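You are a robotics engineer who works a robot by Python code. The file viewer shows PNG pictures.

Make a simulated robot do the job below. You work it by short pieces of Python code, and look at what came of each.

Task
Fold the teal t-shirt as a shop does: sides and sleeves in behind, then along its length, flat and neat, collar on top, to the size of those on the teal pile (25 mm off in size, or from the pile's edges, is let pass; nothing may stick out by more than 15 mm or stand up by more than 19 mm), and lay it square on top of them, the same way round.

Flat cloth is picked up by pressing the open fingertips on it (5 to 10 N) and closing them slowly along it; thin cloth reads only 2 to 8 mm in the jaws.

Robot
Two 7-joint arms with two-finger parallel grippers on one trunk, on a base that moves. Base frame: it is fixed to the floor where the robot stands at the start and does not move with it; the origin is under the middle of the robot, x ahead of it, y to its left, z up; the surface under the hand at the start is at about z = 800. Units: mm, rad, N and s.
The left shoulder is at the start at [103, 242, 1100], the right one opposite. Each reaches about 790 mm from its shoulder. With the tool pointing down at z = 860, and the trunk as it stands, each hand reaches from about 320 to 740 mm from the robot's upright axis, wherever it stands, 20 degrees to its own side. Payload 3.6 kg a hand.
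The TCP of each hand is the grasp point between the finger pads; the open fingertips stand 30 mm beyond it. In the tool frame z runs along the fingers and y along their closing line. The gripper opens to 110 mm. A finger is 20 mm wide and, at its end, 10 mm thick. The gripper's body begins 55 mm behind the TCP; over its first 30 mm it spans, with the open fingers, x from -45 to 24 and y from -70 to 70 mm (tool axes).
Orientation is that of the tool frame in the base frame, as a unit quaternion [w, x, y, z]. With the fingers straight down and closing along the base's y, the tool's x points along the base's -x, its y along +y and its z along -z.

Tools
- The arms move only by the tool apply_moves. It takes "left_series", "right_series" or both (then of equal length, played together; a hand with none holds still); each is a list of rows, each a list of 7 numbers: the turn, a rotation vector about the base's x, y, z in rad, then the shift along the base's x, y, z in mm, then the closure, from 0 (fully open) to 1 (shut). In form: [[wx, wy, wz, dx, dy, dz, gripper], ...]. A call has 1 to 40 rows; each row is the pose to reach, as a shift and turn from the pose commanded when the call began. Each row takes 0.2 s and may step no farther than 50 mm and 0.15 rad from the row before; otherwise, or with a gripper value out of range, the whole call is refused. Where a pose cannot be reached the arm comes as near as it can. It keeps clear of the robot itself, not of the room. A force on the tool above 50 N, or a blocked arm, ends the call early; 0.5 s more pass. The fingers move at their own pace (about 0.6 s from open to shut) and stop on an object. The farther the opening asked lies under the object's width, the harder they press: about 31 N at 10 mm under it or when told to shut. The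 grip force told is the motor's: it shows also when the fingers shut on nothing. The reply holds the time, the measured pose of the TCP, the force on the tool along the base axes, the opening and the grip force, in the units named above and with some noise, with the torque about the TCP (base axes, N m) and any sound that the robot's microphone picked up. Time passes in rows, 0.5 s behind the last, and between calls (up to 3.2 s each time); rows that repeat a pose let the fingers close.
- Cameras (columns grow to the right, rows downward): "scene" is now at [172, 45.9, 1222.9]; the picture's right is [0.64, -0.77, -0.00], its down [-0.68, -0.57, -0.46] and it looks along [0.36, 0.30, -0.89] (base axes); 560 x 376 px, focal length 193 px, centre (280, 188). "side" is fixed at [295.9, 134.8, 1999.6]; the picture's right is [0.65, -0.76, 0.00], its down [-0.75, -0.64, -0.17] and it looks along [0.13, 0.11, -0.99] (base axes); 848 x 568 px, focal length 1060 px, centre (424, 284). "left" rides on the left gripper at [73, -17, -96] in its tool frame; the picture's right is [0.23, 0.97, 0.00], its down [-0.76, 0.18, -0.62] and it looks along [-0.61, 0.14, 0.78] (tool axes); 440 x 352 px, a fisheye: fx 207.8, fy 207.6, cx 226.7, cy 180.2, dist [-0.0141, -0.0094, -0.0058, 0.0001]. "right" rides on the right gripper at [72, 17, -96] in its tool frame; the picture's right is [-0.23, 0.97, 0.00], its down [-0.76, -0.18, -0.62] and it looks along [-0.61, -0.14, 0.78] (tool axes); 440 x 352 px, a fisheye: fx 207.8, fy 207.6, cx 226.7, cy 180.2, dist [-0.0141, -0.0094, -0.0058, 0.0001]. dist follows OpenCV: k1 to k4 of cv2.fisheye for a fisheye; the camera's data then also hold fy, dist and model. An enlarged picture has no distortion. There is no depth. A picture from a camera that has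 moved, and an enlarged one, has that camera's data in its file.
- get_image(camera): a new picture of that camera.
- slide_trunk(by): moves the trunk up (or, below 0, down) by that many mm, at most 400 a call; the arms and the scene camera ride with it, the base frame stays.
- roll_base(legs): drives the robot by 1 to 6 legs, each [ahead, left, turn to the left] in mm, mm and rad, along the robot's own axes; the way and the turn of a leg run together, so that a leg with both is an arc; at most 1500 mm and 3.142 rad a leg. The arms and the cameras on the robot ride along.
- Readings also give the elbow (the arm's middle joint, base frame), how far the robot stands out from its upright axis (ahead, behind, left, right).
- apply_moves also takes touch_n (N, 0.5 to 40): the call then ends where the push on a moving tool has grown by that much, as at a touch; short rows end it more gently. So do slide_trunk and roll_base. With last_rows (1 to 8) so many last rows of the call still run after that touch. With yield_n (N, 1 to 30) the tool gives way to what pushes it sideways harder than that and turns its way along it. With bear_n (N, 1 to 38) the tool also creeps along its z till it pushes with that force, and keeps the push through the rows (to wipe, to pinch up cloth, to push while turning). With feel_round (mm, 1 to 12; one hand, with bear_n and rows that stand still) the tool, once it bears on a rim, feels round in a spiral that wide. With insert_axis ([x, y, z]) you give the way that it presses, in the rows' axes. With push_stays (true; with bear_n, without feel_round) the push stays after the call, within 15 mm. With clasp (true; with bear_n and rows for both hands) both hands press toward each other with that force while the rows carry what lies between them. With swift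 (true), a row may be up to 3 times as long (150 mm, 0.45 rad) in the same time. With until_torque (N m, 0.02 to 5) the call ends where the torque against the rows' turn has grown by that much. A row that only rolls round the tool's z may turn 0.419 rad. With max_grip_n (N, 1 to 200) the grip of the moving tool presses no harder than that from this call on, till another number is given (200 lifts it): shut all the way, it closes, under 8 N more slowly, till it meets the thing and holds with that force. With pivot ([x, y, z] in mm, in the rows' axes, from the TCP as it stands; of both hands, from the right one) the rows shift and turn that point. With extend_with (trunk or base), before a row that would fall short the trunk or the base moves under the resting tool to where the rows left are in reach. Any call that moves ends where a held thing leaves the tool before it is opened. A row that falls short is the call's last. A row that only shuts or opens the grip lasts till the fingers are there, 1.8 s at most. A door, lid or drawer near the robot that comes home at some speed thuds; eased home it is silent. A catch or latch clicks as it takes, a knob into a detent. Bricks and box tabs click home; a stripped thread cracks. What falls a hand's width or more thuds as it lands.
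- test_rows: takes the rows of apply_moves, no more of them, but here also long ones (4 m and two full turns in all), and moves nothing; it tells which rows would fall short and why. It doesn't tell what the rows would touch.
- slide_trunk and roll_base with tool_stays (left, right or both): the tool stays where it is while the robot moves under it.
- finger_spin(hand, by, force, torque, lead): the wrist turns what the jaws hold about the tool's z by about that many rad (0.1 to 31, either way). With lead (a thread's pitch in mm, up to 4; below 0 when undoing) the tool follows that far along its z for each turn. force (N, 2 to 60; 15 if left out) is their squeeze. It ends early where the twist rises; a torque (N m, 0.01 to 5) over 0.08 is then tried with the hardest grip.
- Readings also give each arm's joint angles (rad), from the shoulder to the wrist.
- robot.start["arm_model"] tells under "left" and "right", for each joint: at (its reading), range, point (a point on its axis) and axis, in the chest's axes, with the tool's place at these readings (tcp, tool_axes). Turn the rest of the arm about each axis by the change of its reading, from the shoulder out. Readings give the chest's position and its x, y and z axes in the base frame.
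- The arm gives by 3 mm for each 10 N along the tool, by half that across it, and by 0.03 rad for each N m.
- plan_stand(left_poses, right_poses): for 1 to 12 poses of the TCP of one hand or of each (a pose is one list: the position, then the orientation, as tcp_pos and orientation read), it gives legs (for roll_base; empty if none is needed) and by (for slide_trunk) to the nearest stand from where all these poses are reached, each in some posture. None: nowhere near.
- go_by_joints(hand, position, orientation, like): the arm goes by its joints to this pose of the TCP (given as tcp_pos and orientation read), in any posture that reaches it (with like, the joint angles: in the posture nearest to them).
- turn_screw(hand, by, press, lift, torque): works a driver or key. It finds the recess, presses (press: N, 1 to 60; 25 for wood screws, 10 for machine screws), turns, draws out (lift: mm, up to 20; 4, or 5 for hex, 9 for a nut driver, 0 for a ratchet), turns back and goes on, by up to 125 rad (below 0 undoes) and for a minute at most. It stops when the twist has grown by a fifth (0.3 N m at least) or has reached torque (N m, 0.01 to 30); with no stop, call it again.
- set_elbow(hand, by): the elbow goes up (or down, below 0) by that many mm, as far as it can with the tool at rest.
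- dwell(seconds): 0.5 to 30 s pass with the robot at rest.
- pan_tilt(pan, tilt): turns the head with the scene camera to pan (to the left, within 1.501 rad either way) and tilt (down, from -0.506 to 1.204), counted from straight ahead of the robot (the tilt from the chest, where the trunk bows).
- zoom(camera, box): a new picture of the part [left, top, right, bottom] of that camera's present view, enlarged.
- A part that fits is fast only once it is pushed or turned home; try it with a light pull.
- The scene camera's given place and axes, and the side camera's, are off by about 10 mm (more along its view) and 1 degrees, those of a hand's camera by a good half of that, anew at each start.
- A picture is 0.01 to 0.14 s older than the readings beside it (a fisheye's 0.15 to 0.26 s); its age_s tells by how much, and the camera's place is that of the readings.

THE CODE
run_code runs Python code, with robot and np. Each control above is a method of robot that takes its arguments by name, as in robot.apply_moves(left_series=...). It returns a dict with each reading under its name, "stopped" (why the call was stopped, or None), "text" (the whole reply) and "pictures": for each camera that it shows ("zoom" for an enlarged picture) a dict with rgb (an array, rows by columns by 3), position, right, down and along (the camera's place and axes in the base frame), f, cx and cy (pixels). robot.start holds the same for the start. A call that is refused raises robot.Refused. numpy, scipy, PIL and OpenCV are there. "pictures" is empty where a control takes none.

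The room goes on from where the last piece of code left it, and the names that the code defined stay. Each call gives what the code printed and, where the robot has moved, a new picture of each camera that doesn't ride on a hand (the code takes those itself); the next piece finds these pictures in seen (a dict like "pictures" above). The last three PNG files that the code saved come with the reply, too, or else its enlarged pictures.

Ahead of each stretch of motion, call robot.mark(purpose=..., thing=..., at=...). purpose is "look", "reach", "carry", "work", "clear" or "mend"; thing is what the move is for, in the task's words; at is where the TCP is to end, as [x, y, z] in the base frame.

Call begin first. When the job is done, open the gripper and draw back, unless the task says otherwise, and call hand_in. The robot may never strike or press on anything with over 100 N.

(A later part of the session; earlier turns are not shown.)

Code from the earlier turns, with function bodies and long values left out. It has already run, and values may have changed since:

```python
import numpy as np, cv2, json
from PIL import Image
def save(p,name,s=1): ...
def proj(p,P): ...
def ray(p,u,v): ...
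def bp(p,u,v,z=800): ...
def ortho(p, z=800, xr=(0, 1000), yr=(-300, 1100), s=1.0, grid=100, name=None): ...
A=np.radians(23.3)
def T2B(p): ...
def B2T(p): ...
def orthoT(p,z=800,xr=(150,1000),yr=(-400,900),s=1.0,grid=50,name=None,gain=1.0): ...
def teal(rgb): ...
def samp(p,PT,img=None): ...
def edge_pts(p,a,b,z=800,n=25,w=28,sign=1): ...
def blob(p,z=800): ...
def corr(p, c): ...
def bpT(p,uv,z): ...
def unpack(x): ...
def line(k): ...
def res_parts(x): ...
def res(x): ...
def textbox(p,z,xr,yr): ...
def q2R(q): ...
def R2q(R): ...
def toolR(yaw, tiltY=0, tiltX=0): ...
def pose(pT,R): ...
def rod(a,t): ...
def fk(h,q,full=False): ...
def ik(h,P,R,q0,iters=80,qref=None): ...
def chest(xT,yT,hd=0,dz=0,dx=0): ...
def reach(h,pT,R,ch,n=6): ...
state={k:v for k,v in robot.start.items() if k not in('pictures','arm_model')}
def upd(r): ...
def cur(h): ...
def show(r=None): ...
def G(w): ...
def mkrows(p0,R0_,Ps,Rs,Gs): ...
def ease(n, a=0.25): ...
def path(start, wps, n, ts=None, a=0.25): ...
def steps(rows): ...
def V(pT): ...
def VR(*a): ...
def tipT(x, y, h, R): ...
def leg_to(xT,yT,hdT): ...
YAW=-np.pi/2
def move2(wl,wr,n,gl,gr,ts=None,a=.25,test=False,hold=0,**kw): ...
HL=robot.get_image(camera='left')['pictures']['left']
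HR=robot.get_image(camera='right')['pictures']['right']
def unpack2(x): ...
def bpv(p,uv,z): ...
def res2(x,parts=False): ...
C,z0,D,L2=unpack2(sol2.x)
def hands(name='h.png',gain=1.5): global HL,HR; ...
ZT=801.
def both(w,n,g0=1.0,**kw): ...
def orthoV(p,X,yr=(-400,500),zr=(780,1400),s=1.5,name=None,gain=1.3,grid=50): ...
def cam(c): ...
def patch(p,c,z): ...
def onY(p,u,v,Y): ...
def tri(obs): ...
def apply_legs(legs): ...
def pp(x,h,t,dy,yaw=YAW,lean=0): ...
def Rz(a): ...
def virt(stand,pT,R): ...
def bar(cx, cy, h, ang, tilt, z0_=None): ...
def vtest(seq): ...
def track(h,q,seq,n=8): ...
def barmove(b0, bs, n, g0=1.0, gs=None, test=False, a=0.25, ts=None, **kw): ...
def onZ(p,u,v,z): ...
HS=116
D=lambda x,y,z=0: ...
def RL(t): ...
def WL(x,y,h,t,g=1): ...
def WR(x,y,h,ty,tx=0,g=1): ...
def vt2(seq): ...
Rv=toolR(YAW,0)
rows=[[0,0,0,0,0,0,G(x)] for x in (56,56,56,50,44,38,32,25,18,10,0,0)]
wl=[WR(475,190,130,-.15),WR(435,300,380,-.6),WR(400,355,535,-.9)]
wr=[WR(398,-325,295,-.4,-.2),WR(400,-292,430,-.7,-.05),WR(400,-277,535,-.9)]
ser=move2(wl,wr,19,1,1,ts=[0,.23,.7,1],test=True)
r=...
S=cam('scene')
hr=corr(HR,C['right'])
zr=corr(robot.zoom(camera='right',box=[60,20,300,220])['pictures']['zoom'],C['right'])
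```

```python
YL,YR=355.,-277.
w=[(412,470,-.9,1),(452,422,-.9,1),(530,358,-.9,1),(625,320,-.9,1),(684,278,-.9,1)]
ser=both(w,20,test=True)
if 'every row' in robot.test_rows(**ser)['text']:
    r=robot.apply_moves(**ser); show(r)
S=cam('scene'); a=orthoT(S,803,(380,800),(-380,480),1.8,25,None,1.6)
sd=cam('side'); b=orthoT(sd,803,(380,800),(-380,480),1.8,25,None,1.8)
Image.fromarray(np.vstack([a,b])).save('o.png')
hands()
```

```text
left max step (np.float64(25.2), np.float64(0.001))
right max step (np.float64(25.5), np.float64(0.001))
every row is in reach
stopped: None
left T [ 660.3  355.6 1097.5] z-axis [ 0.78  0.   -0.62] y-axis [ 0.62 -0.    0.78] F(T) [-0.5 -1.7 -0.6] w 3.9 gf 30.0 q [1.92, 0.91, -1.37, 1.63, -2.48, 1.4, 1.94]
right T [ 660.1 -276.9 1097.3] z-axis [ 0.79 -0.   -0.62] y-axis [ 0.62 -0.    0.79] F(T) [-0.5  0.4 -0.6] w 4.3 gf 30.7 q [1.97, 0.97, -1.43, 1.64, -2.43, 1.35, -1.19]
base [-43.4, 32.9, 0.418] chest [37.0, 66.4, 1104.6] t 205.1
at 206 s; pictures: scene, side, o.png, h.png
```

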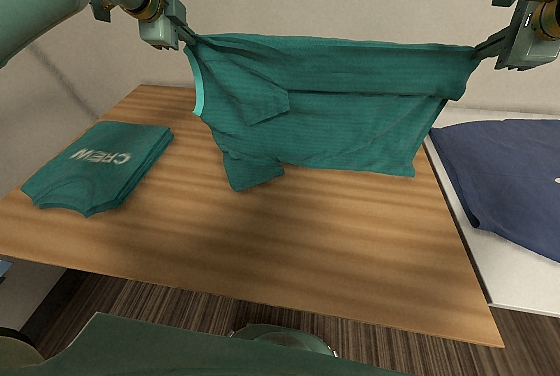

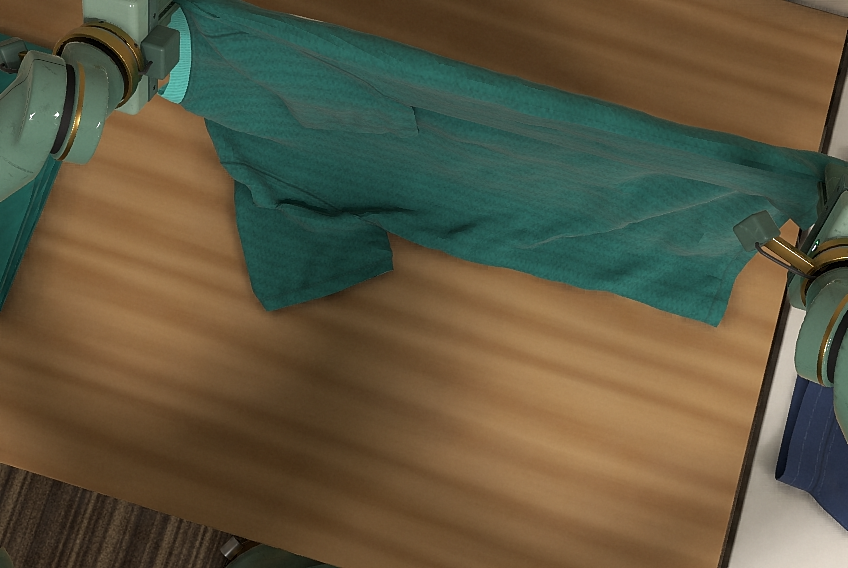

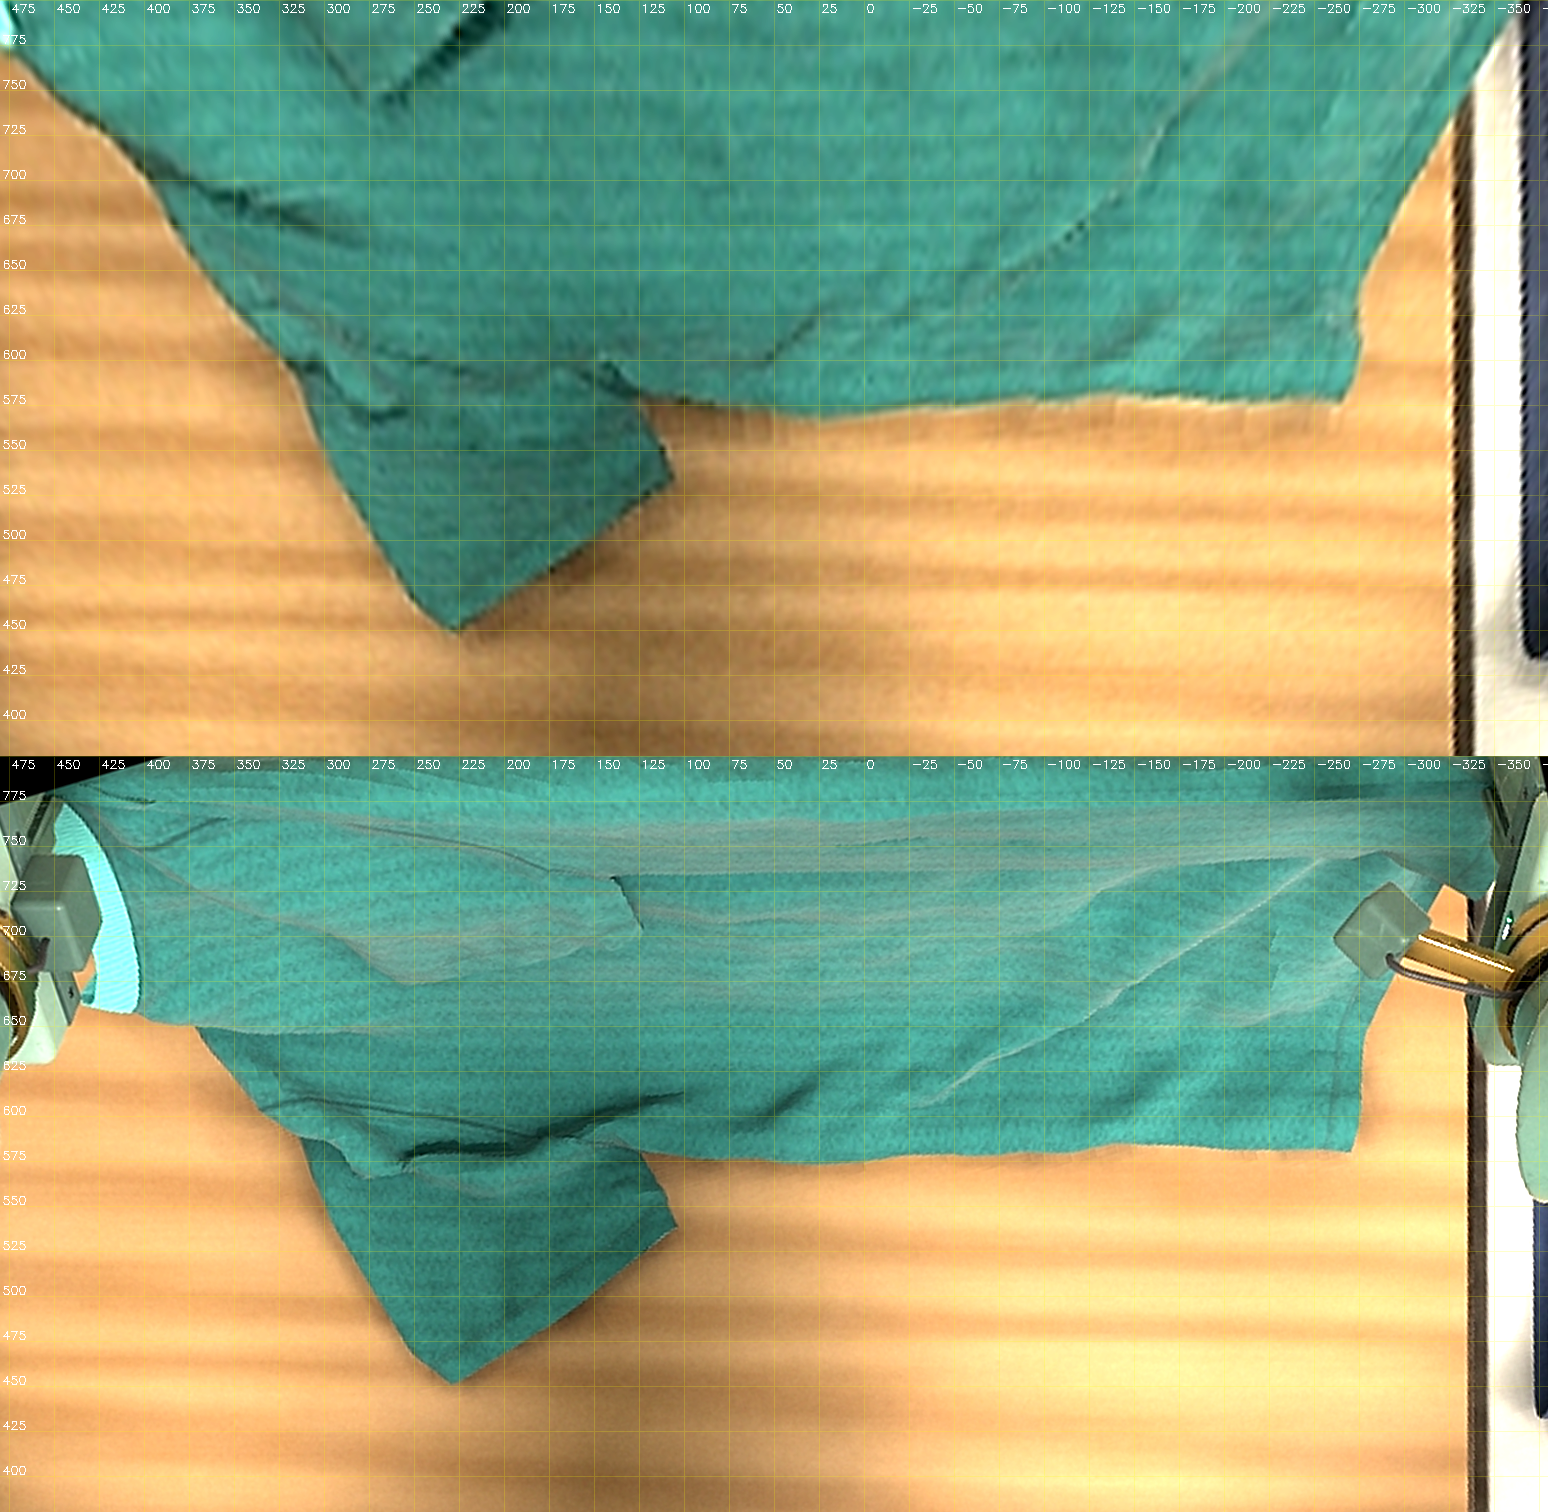

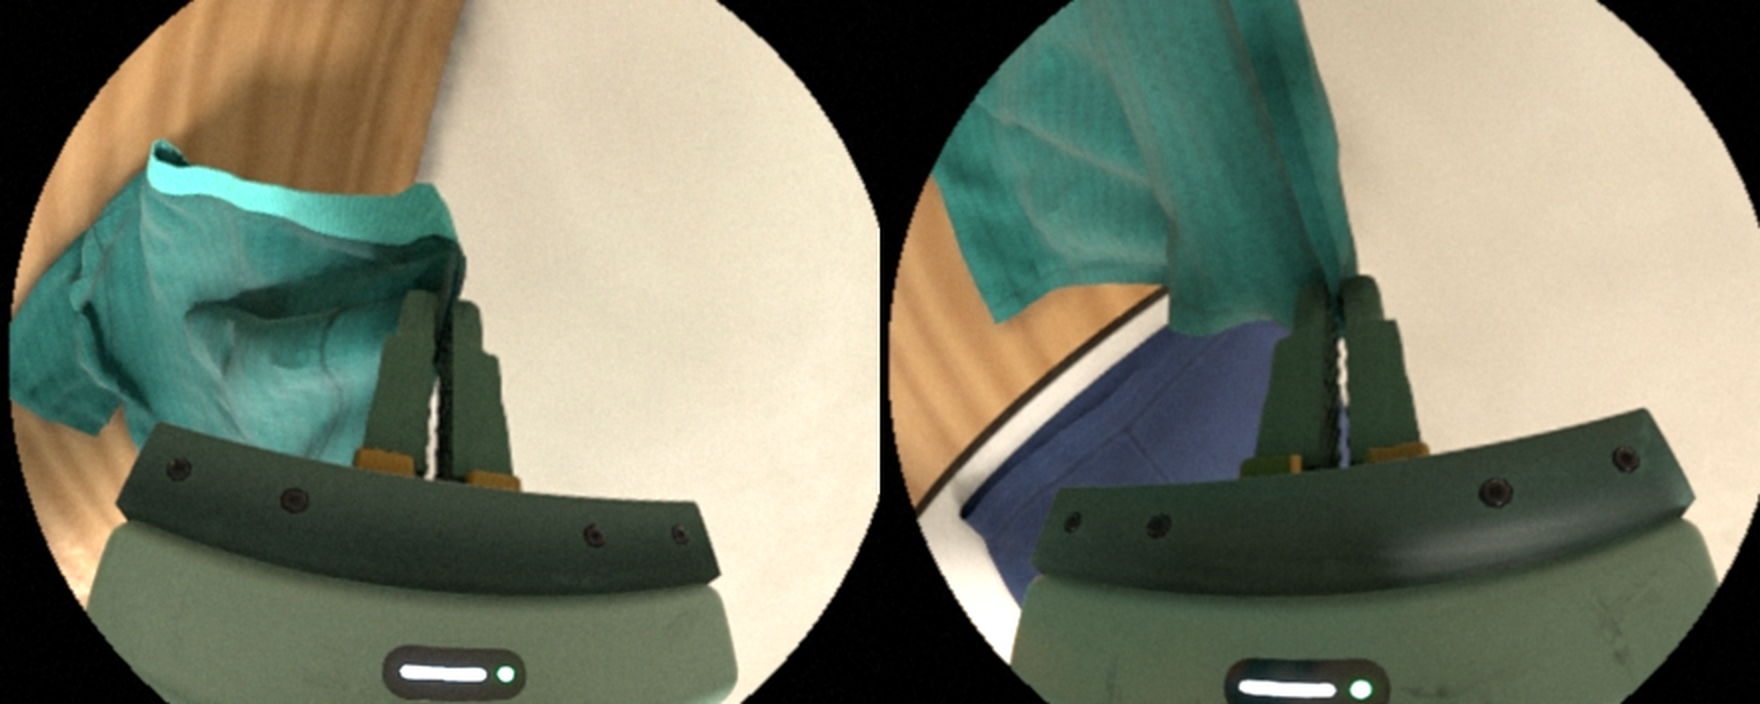

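```python
Xe=579
w=[(Xe+250-186,250,-.87,1),(Xe+190-190,190,-.8,1),(Xe+110-190,110,-.68,1),(Xe+55-190,55,-.57,1),(Xe-146,28,-.52,1),(Xe-148,11,-.5,1)]
ser=both(w,20,test=True)
if 'every row' in robot.test_rows(**ser)['text']:
    r=robot.apply_moves(**ser); show(r)
S=cam('scene'); a=orthoT(S,808,(350,750),(-380,480),1.8,25,None,1.6)
sd=cam('side'); b=orthoT(sd,808,(350,750),(-380,480),1.8,25,None,1.8)
Image.fromarray(np.vstack([a,b])).save('o.png')
hands()
```

```text
left max step (np.float64(22.8), np.float64(0.033))
right max step (np.float64(22.8), np.float64(0.033))
every row is in reach
stopped: None
left T [416.4 354.5 838.4] z-axis [ 0.48 -0.   -0.88] y-axis [0.88 0.   0.48] F(T) [ 0.  -1.7  0.3] w 3.9 gf 30.1 q [1.48, 1.35, -1.62, 2.4, -2.76, 1.37, 2.4]
right T [ 415.9 -277.3  839.5] z-axis [ 0.48  0.   -0.88] y-axis [ 0.88 -0.    0.48] F(T) [-0.2  0.6  0.8] w 4.3 gf 31.1 q [1.5, 1.43, -1.64, 2.4, -2.72, 1.31, -0.76]
base [-43.4, 32.9, 0.418] chest [35.9, 66.0, 1105.7] t 210.6
at 211 s; pictures: scene, side, o.png, h.png
```

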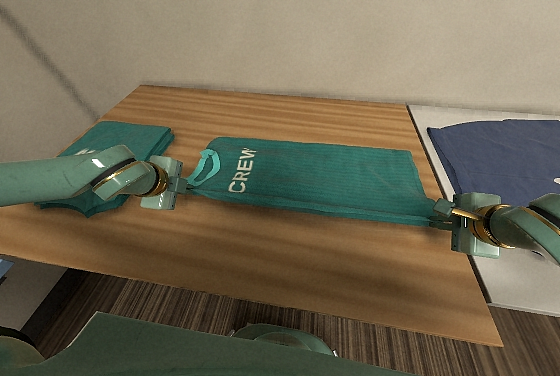

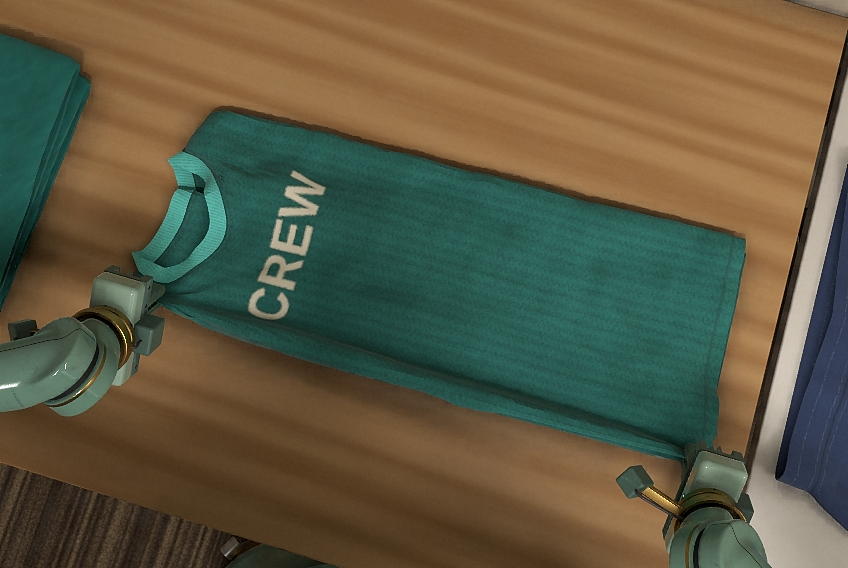

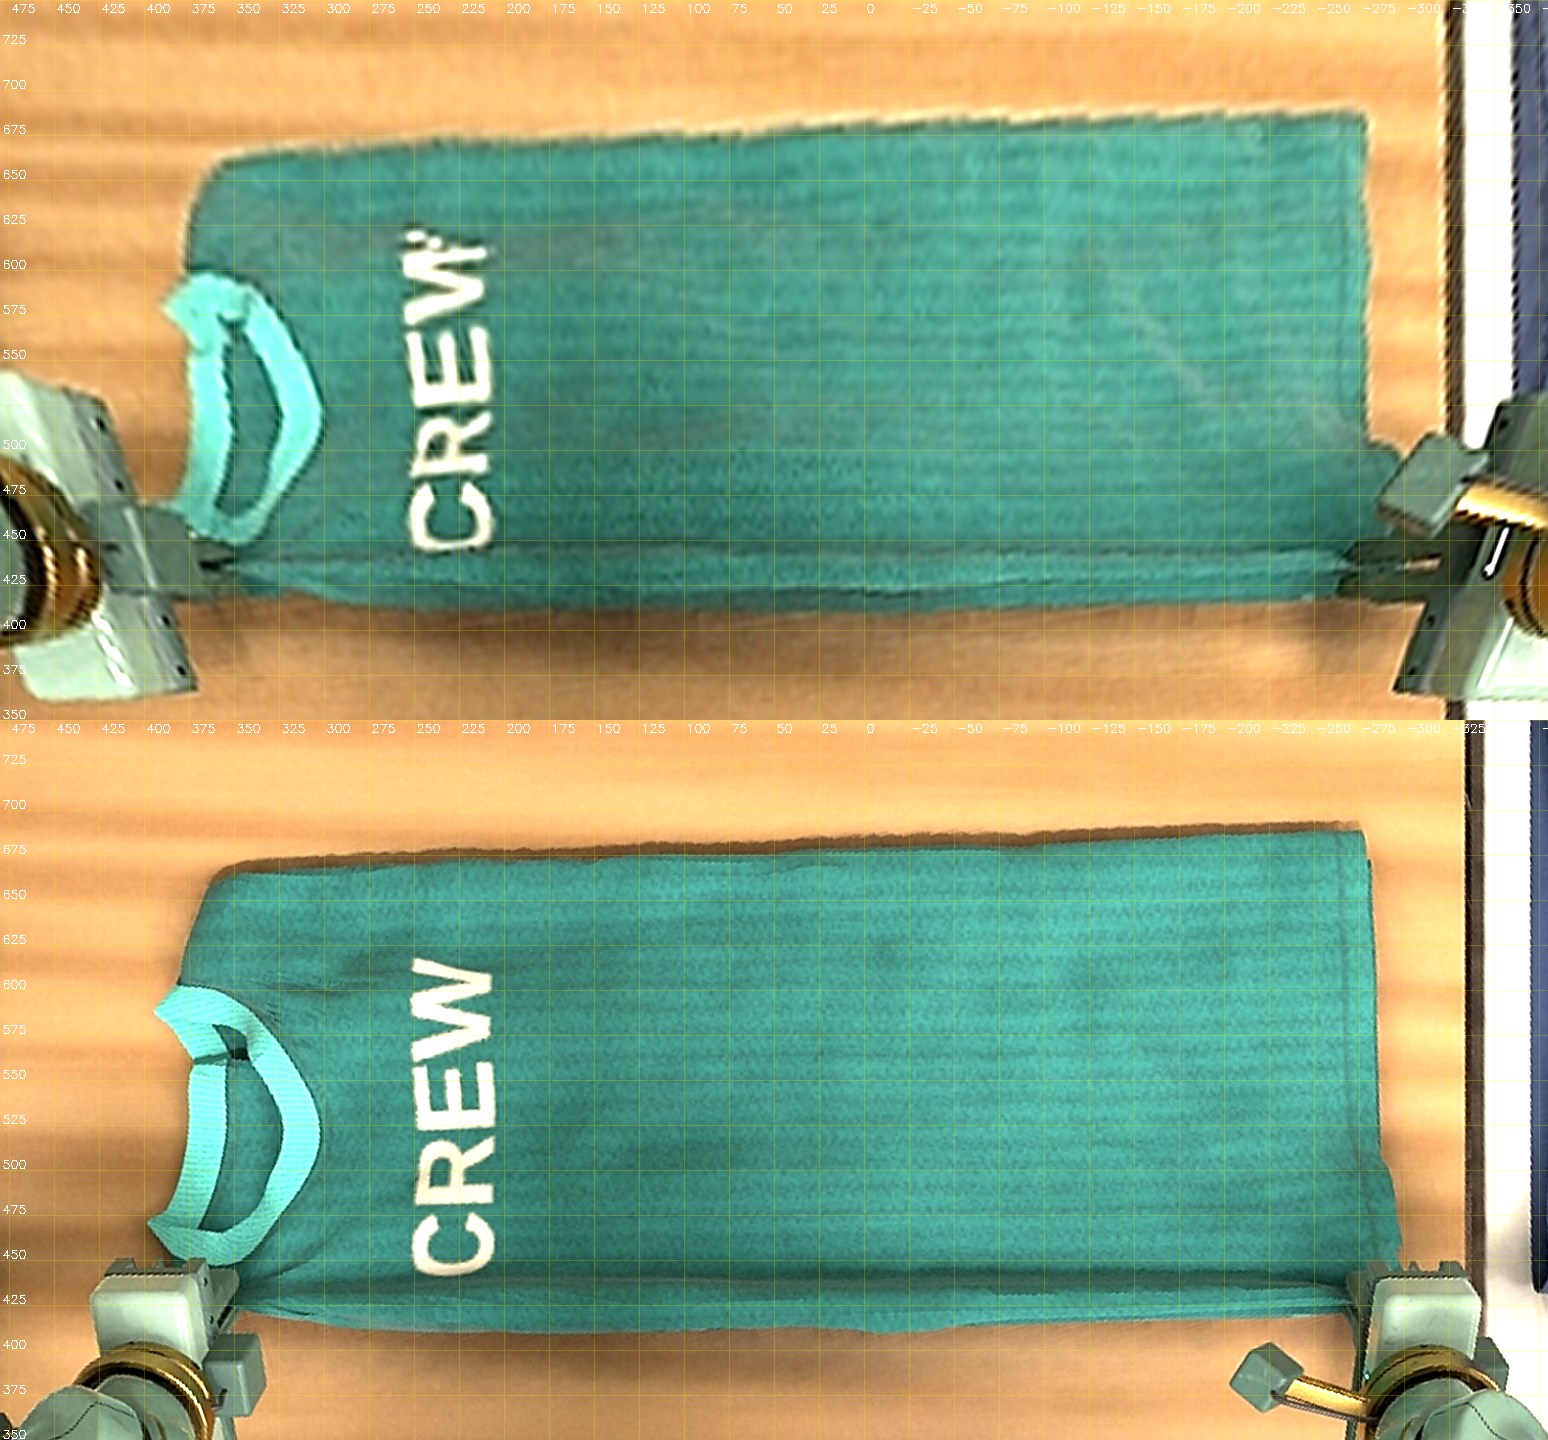

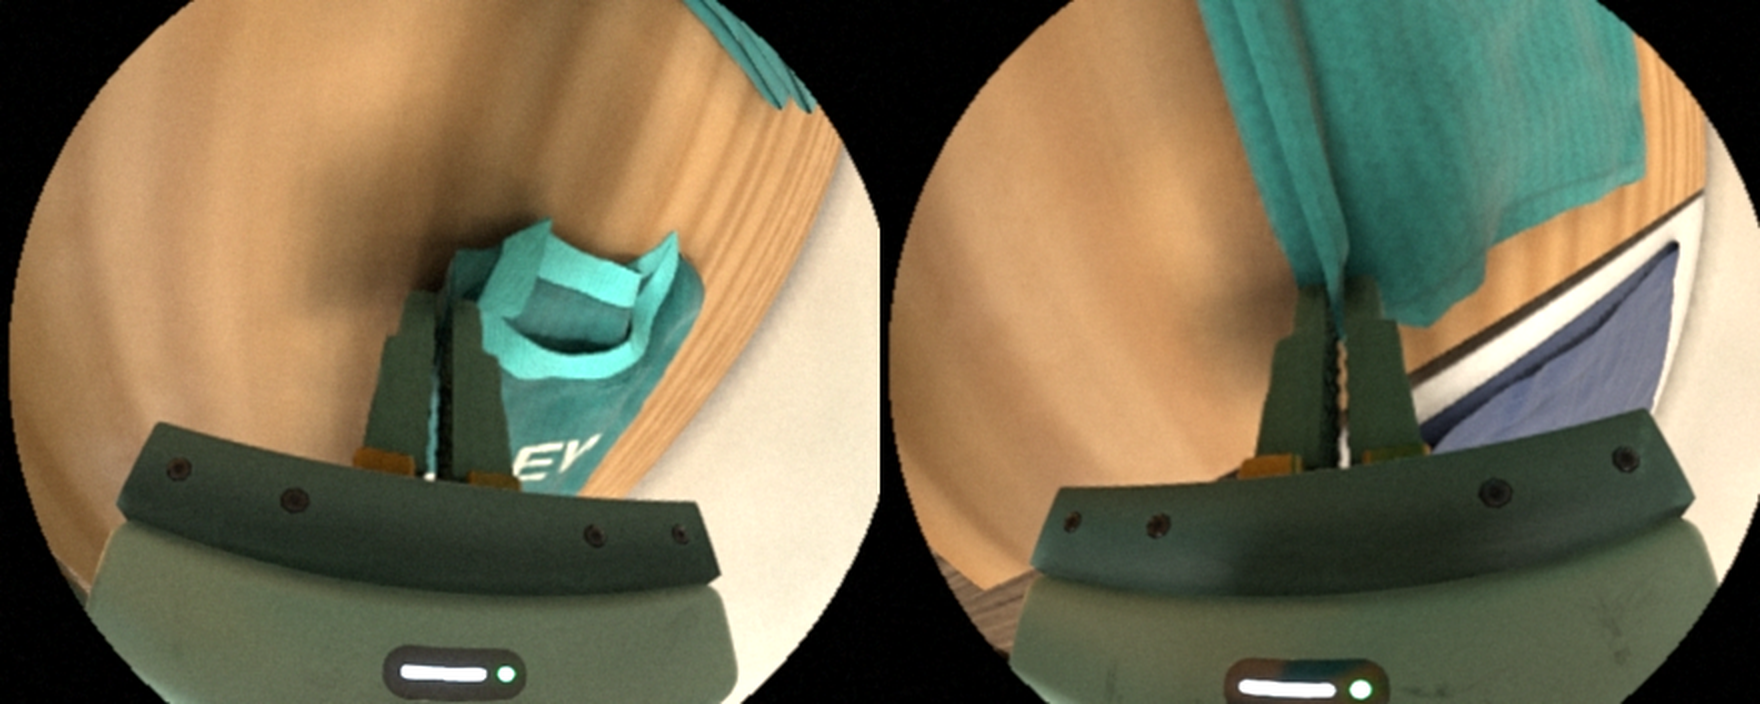

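```python
z1=corr(robot.zoom(camera='side',box=[640,220,790,470])['pictures']['zoom'],C['side']); a=orthoT(z1,806,(400,720),(-330,-200),3,25,None,2.0)
z2=corr(robot.zoom(camera='side',box=[110,90,340,340])['pictures']['zoom'],C['side']); b=orthoT(z2,812,(400,720),(180,430),3,25,None,2.0)
Image.fromarray(np.hstack([b,a])).save('o.png')
zr=corr(robot.zoom(camera='right',box=[230,20,400,180])['pictures']['zoom'],C['right']); zl=corr(robot.zoom(camera='left',box=[210,80,370,230])['pictures']['zoom'],C['left'])
save(np.clip(np.hstack([zl['rgb'],zr['rgb']])*1.7,0,255),'z.png',2)
zs=corr(robot.zoom(camera='scene',box=[175,125,275,205])['pictures']['zoom'],C['scene']); save(np.clip(zs['rgb']*1.7,0,255),'z2.png',2)
```

```text
at 211 s; pictures: o.png, z.png, z2.png
```

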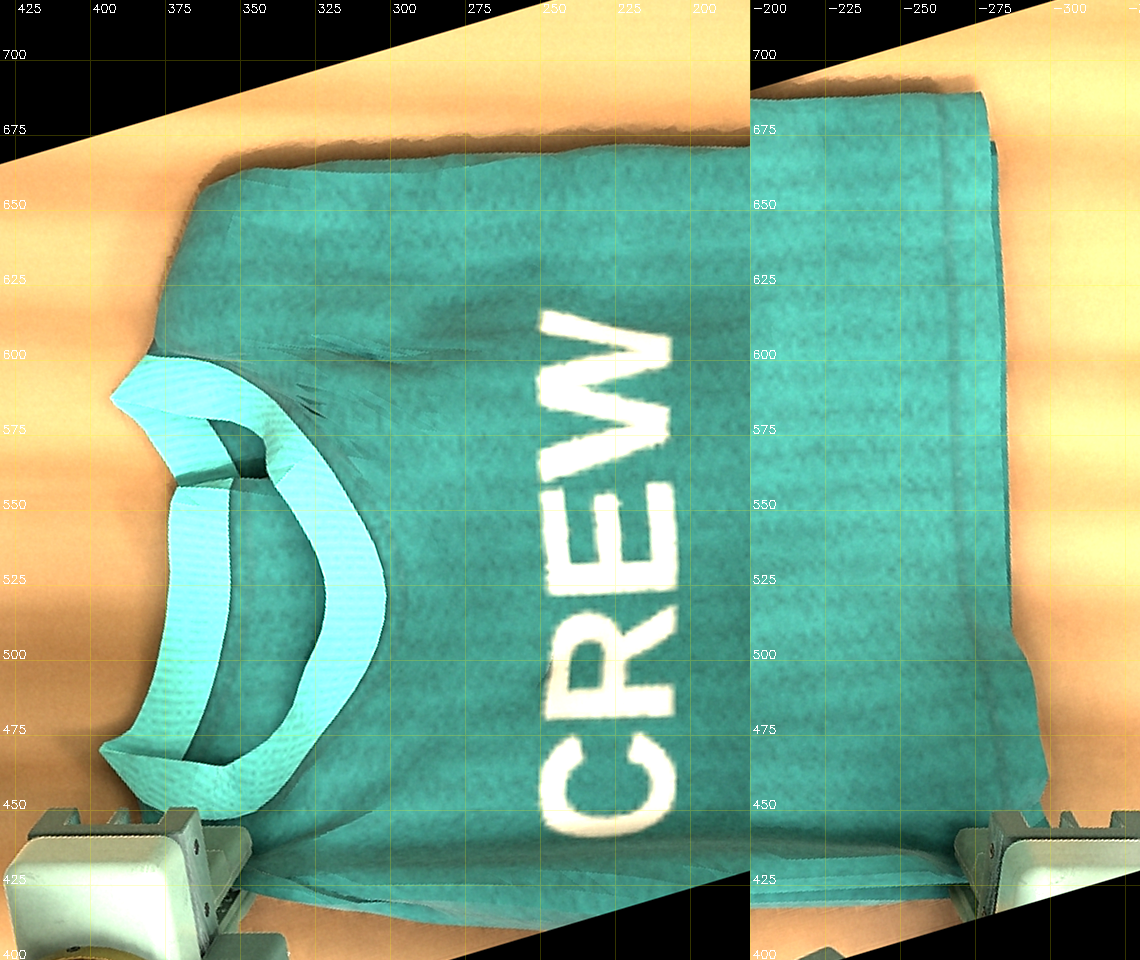

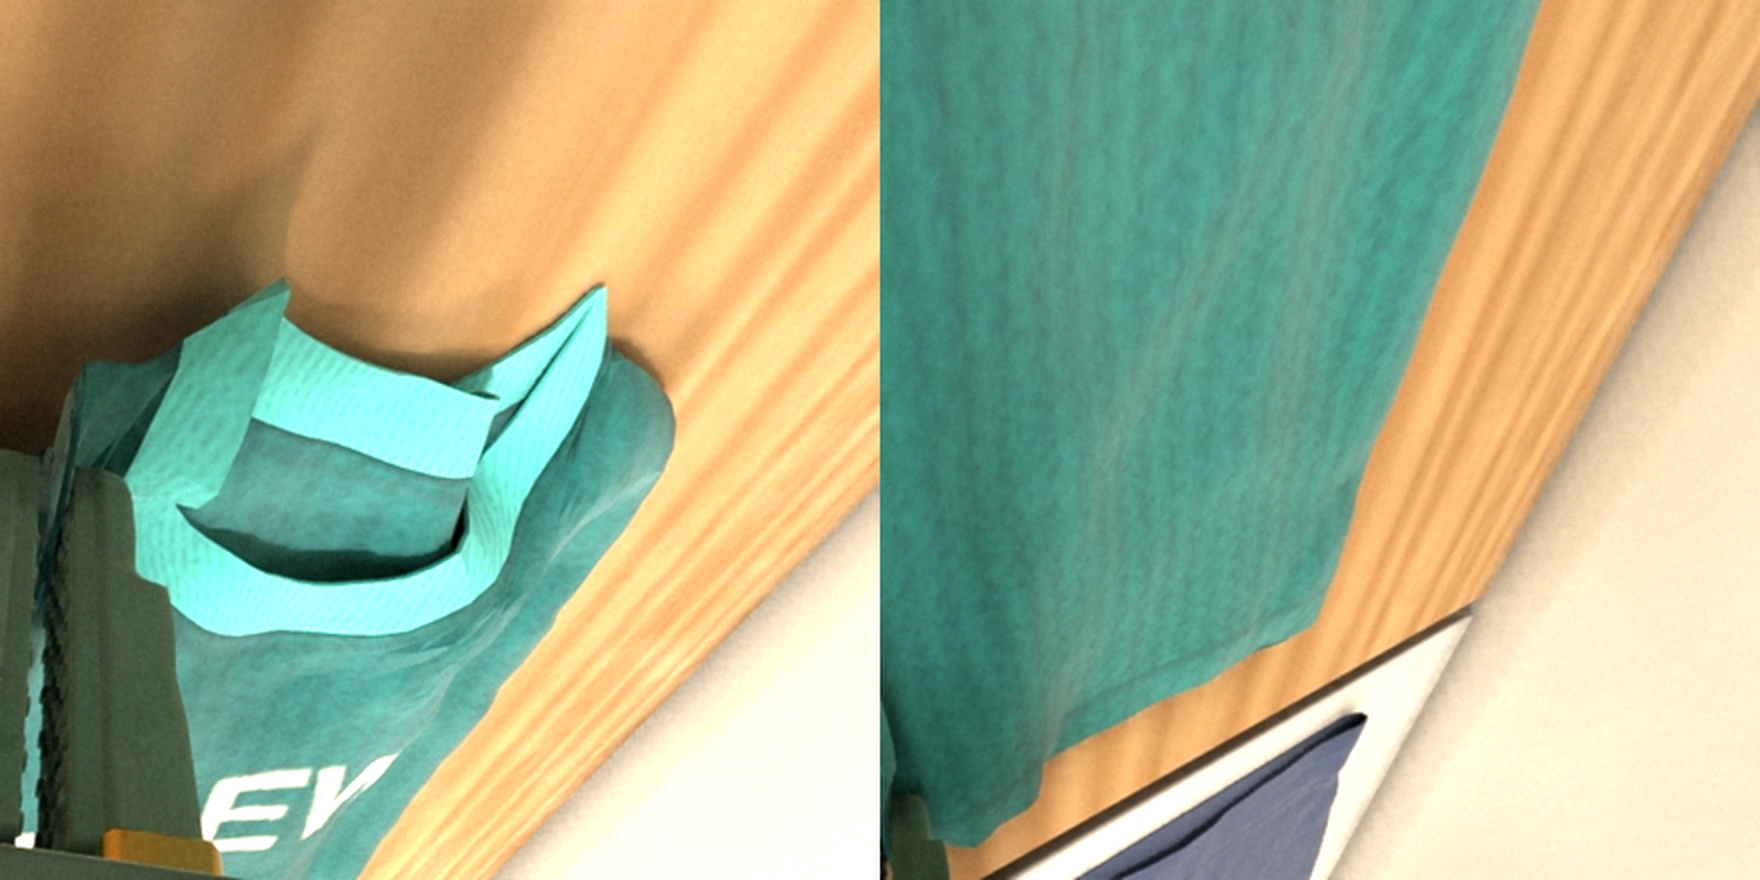

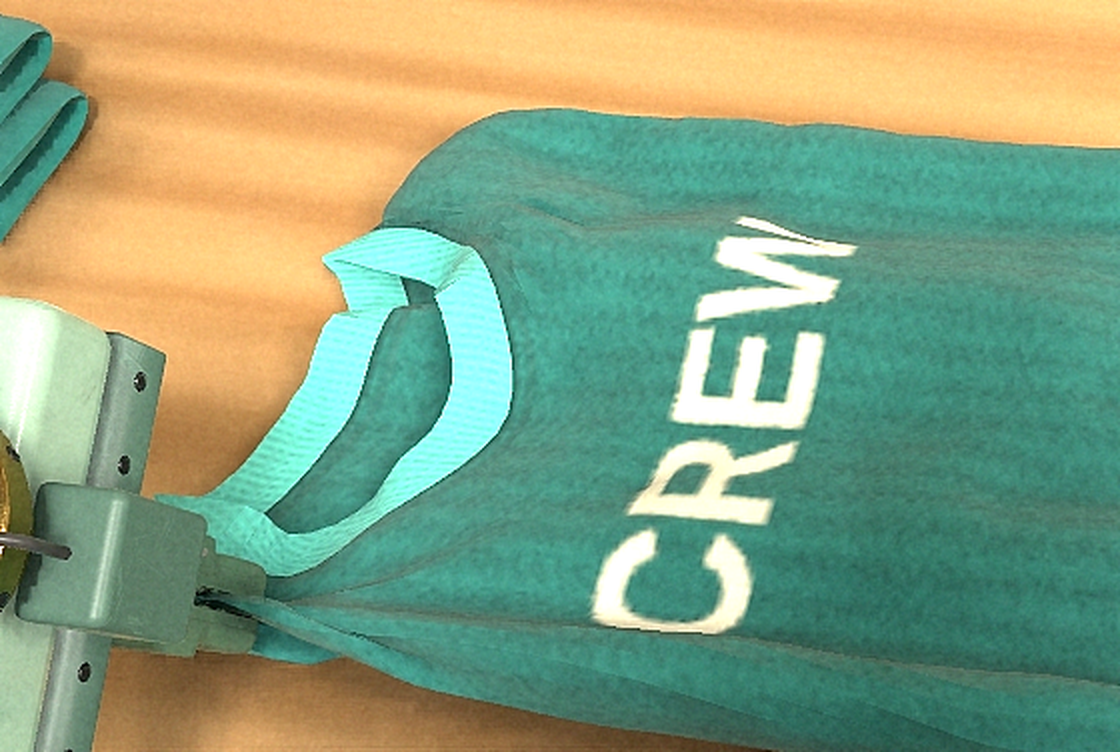

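```python
x,y,hd=state['robot x, y, heading']; SN=(*B2T([x,y,0])[:2],hd-A); print(SN)
def bw(b,hs):
    global HS
    o=HS; HS=hs; l,r_=bar(*b); HS=o; return (l[0],l[1],1),(r_[0],r_[1],1)
SB0=(-125,545,0.1); SB=(4,550,0.1)
for st_ in [SN,(-10,100,-.25)]:
  for hs in (75,70):
    seq=[(SN,WR(420,355,90,-.4),WR(420,-277,90,-.4)),(st_,*bw((542,35,100,0,0),hs)),(st_,*bw((542,35,0,0,0),hs)),(st_,*bw((542,35,200,0,0),hs)),(st_,*bw((520,35,390,0.3,0),hs)),
         (SB0,*bw((270,662,390,1.0,-.1),hs)),(SB0,*bw((255,662,390,np.pi/2,-.3),hs)),(SB0,*bw((355,662,302,np.pi/2,-.3),hs)),(SB0,*bw((480,662,174,np.pi/2,-.1),hs)),(SB,*bw((590,662,69,np.pi/2,.05),hs)),(SB,*bw((650,662,38,np.pi/2,.12),hs))]
    print(np.round(st_,2),hs,vt2(seq))
zs=corr(robot.zoom(camera='scene',box=[10,110,190,230])['pictures']['zoom'],C['scene']); orthoT(zs,825,(280,720),(480,850),2.2,25,'o.png',1.6)
```

```text
(np.float64(-26.847125915968437), np.float64(47.38356075742025), np.float64(0.011338284285321187))
[-2.685e+01  4.738e+01  1.000e-02] 75 left hand would fall short: row 4, 5 (row 4: the arm would meet the other arm; short by 47.0 mm and 0.0 rad; another posture of the arm reaches the last pose; with extend_with the robot looks for a place from which the rows are in reach)
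right hand would fall short: row 5, 11 (row 5: the arm would meet the other arm; short by 159.0 mm and 0.244 rad; the last pose is in reach with the trunk moved by -150.0 mm; with extend_with the robot looks for a place from which the rows are in reach)
[-2.685e+01  4.738e+01  1.000e-02] 70 left hand would fall short: row 4, 5, 6 (row 4: the arm would meet the other arm; short by 32.0 mm and 0.0 rad; another posture of the arm reaches the last pose; with extend_with the robot looks for a place from which the rows are in reach)
right hand would fall short: row 5, 11 (row 5: the arm would meet the other arm; short by 126.0 mm and 0.209 rad; the last pose is in reach with the trunk moved by -150.0 mm; with extend_with the robot looks for a place from which the rows are in reach)
[-10.   100.    -0.25] 75 right hand would fall short: row 11 (row 11: the arm is stretched; short by 8.0 mm and 0.0 rad; the last pose is in reach with the trunk moved by -150.0 mm; with extend_with the robot looks for a place from which the rows are in reach)
[-10.   100.    -0.25] 70 right hand would fall short: row 11 (row 11: the arm is stretched; short by 9.0 mm and 0.017 rad; the last pose is in reach with the trunk moved by -150.0 mm; with extend_with the robot looks for a place from which the rows are in reach)
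at 211 s; pictures: scene, side, o.png
```

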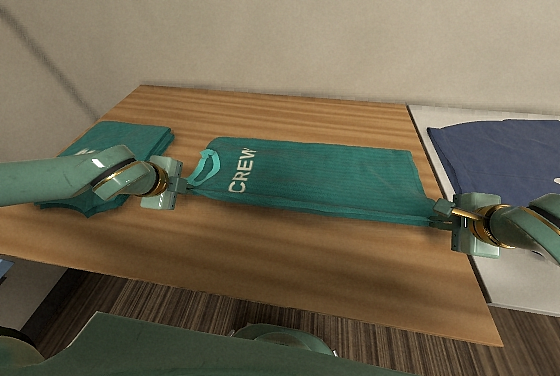

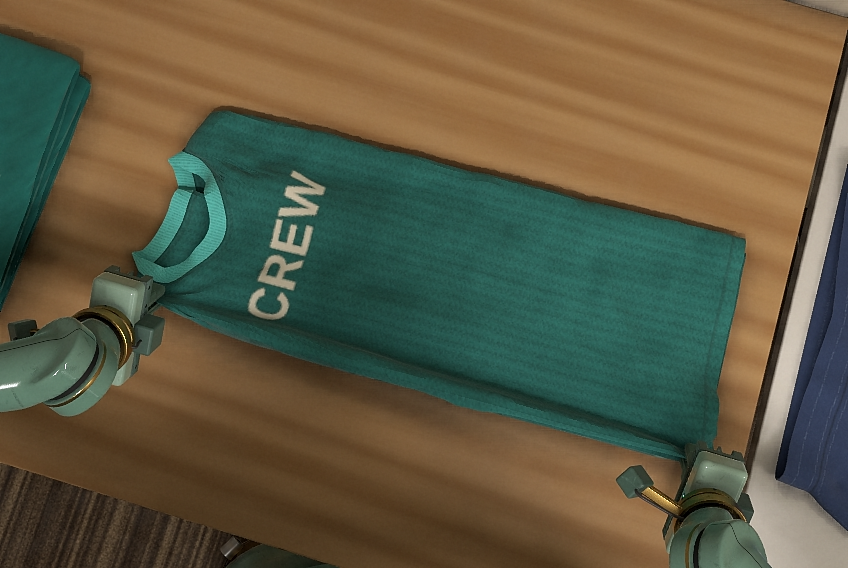

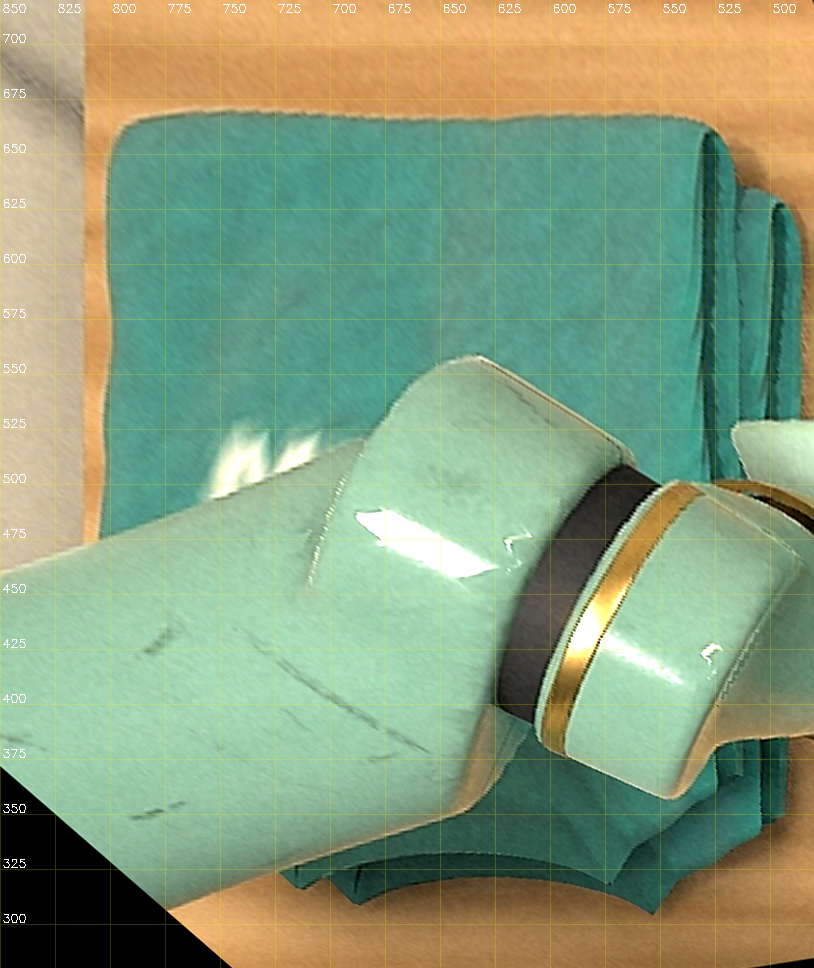

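```python
robot.mark(purpose="clear",thing="teal t-shirt",at=[float(v) for v in T2B([400,330,ZT+140])])
wl=[WR(428,355,19,-.5,0,G(22)),WR(421,355,42,-.46,0,G(36)),WR(405,335,115,-.25,0,G(50))]
wr=[WR(428,-277,19,-.5,0,G(22)),WR(421,-277,42,-.46,0,G(36)),WR(405,-255,115,-.25,0,G(50))]
r=move2(wl,wr,9,1,1,ts=[0,.2,.45,1],a=.15)
sd=cam('side'); orthoT(sd,810,(350,750),(-380,480),2.0,25,'o.png',1.8)
zs=corr(robot.zoom(camera='scene',box=[170,110,460,250])['pictures']['zoom'],C['scene']); save(np.clip(zs['rgb']*1.6,0,255),'z.png',3)
hands()
```

```text
left max step (np.float64(20.0), np.float64(0.047))
right max step (np.float64(20.2), np.float64(0.047))
stopped: None
left T [397.6 334.9 946. ] z-axis [ 0.24  0.   -0.97] y-axis [0.97 0.   0.24] F(T) [-0.2 -0.  -0.1] w 51.1 gf 0.0 q [1.83, 1.26, -1.48, 2.37, -2.3, 1.86, 2.08]
right T [ 397.5 -255.4  944.5] z-axis [ 0.24 -0.01 -0.97] y-axis [0.97 0.   0.24] F(T) [-0.1 -0.6 -0.2] w 48.4 gf 0.0 q [1.85, 1.33, -1.52, 2.38, -2.28, 1.84, -1.1]
base [-43.4, 32.9, 0.418] chest [35.9, 65.9, 1106.2] t 213.1
at 213 s; pictures: scene, side, o.png, z.png, h.png
```

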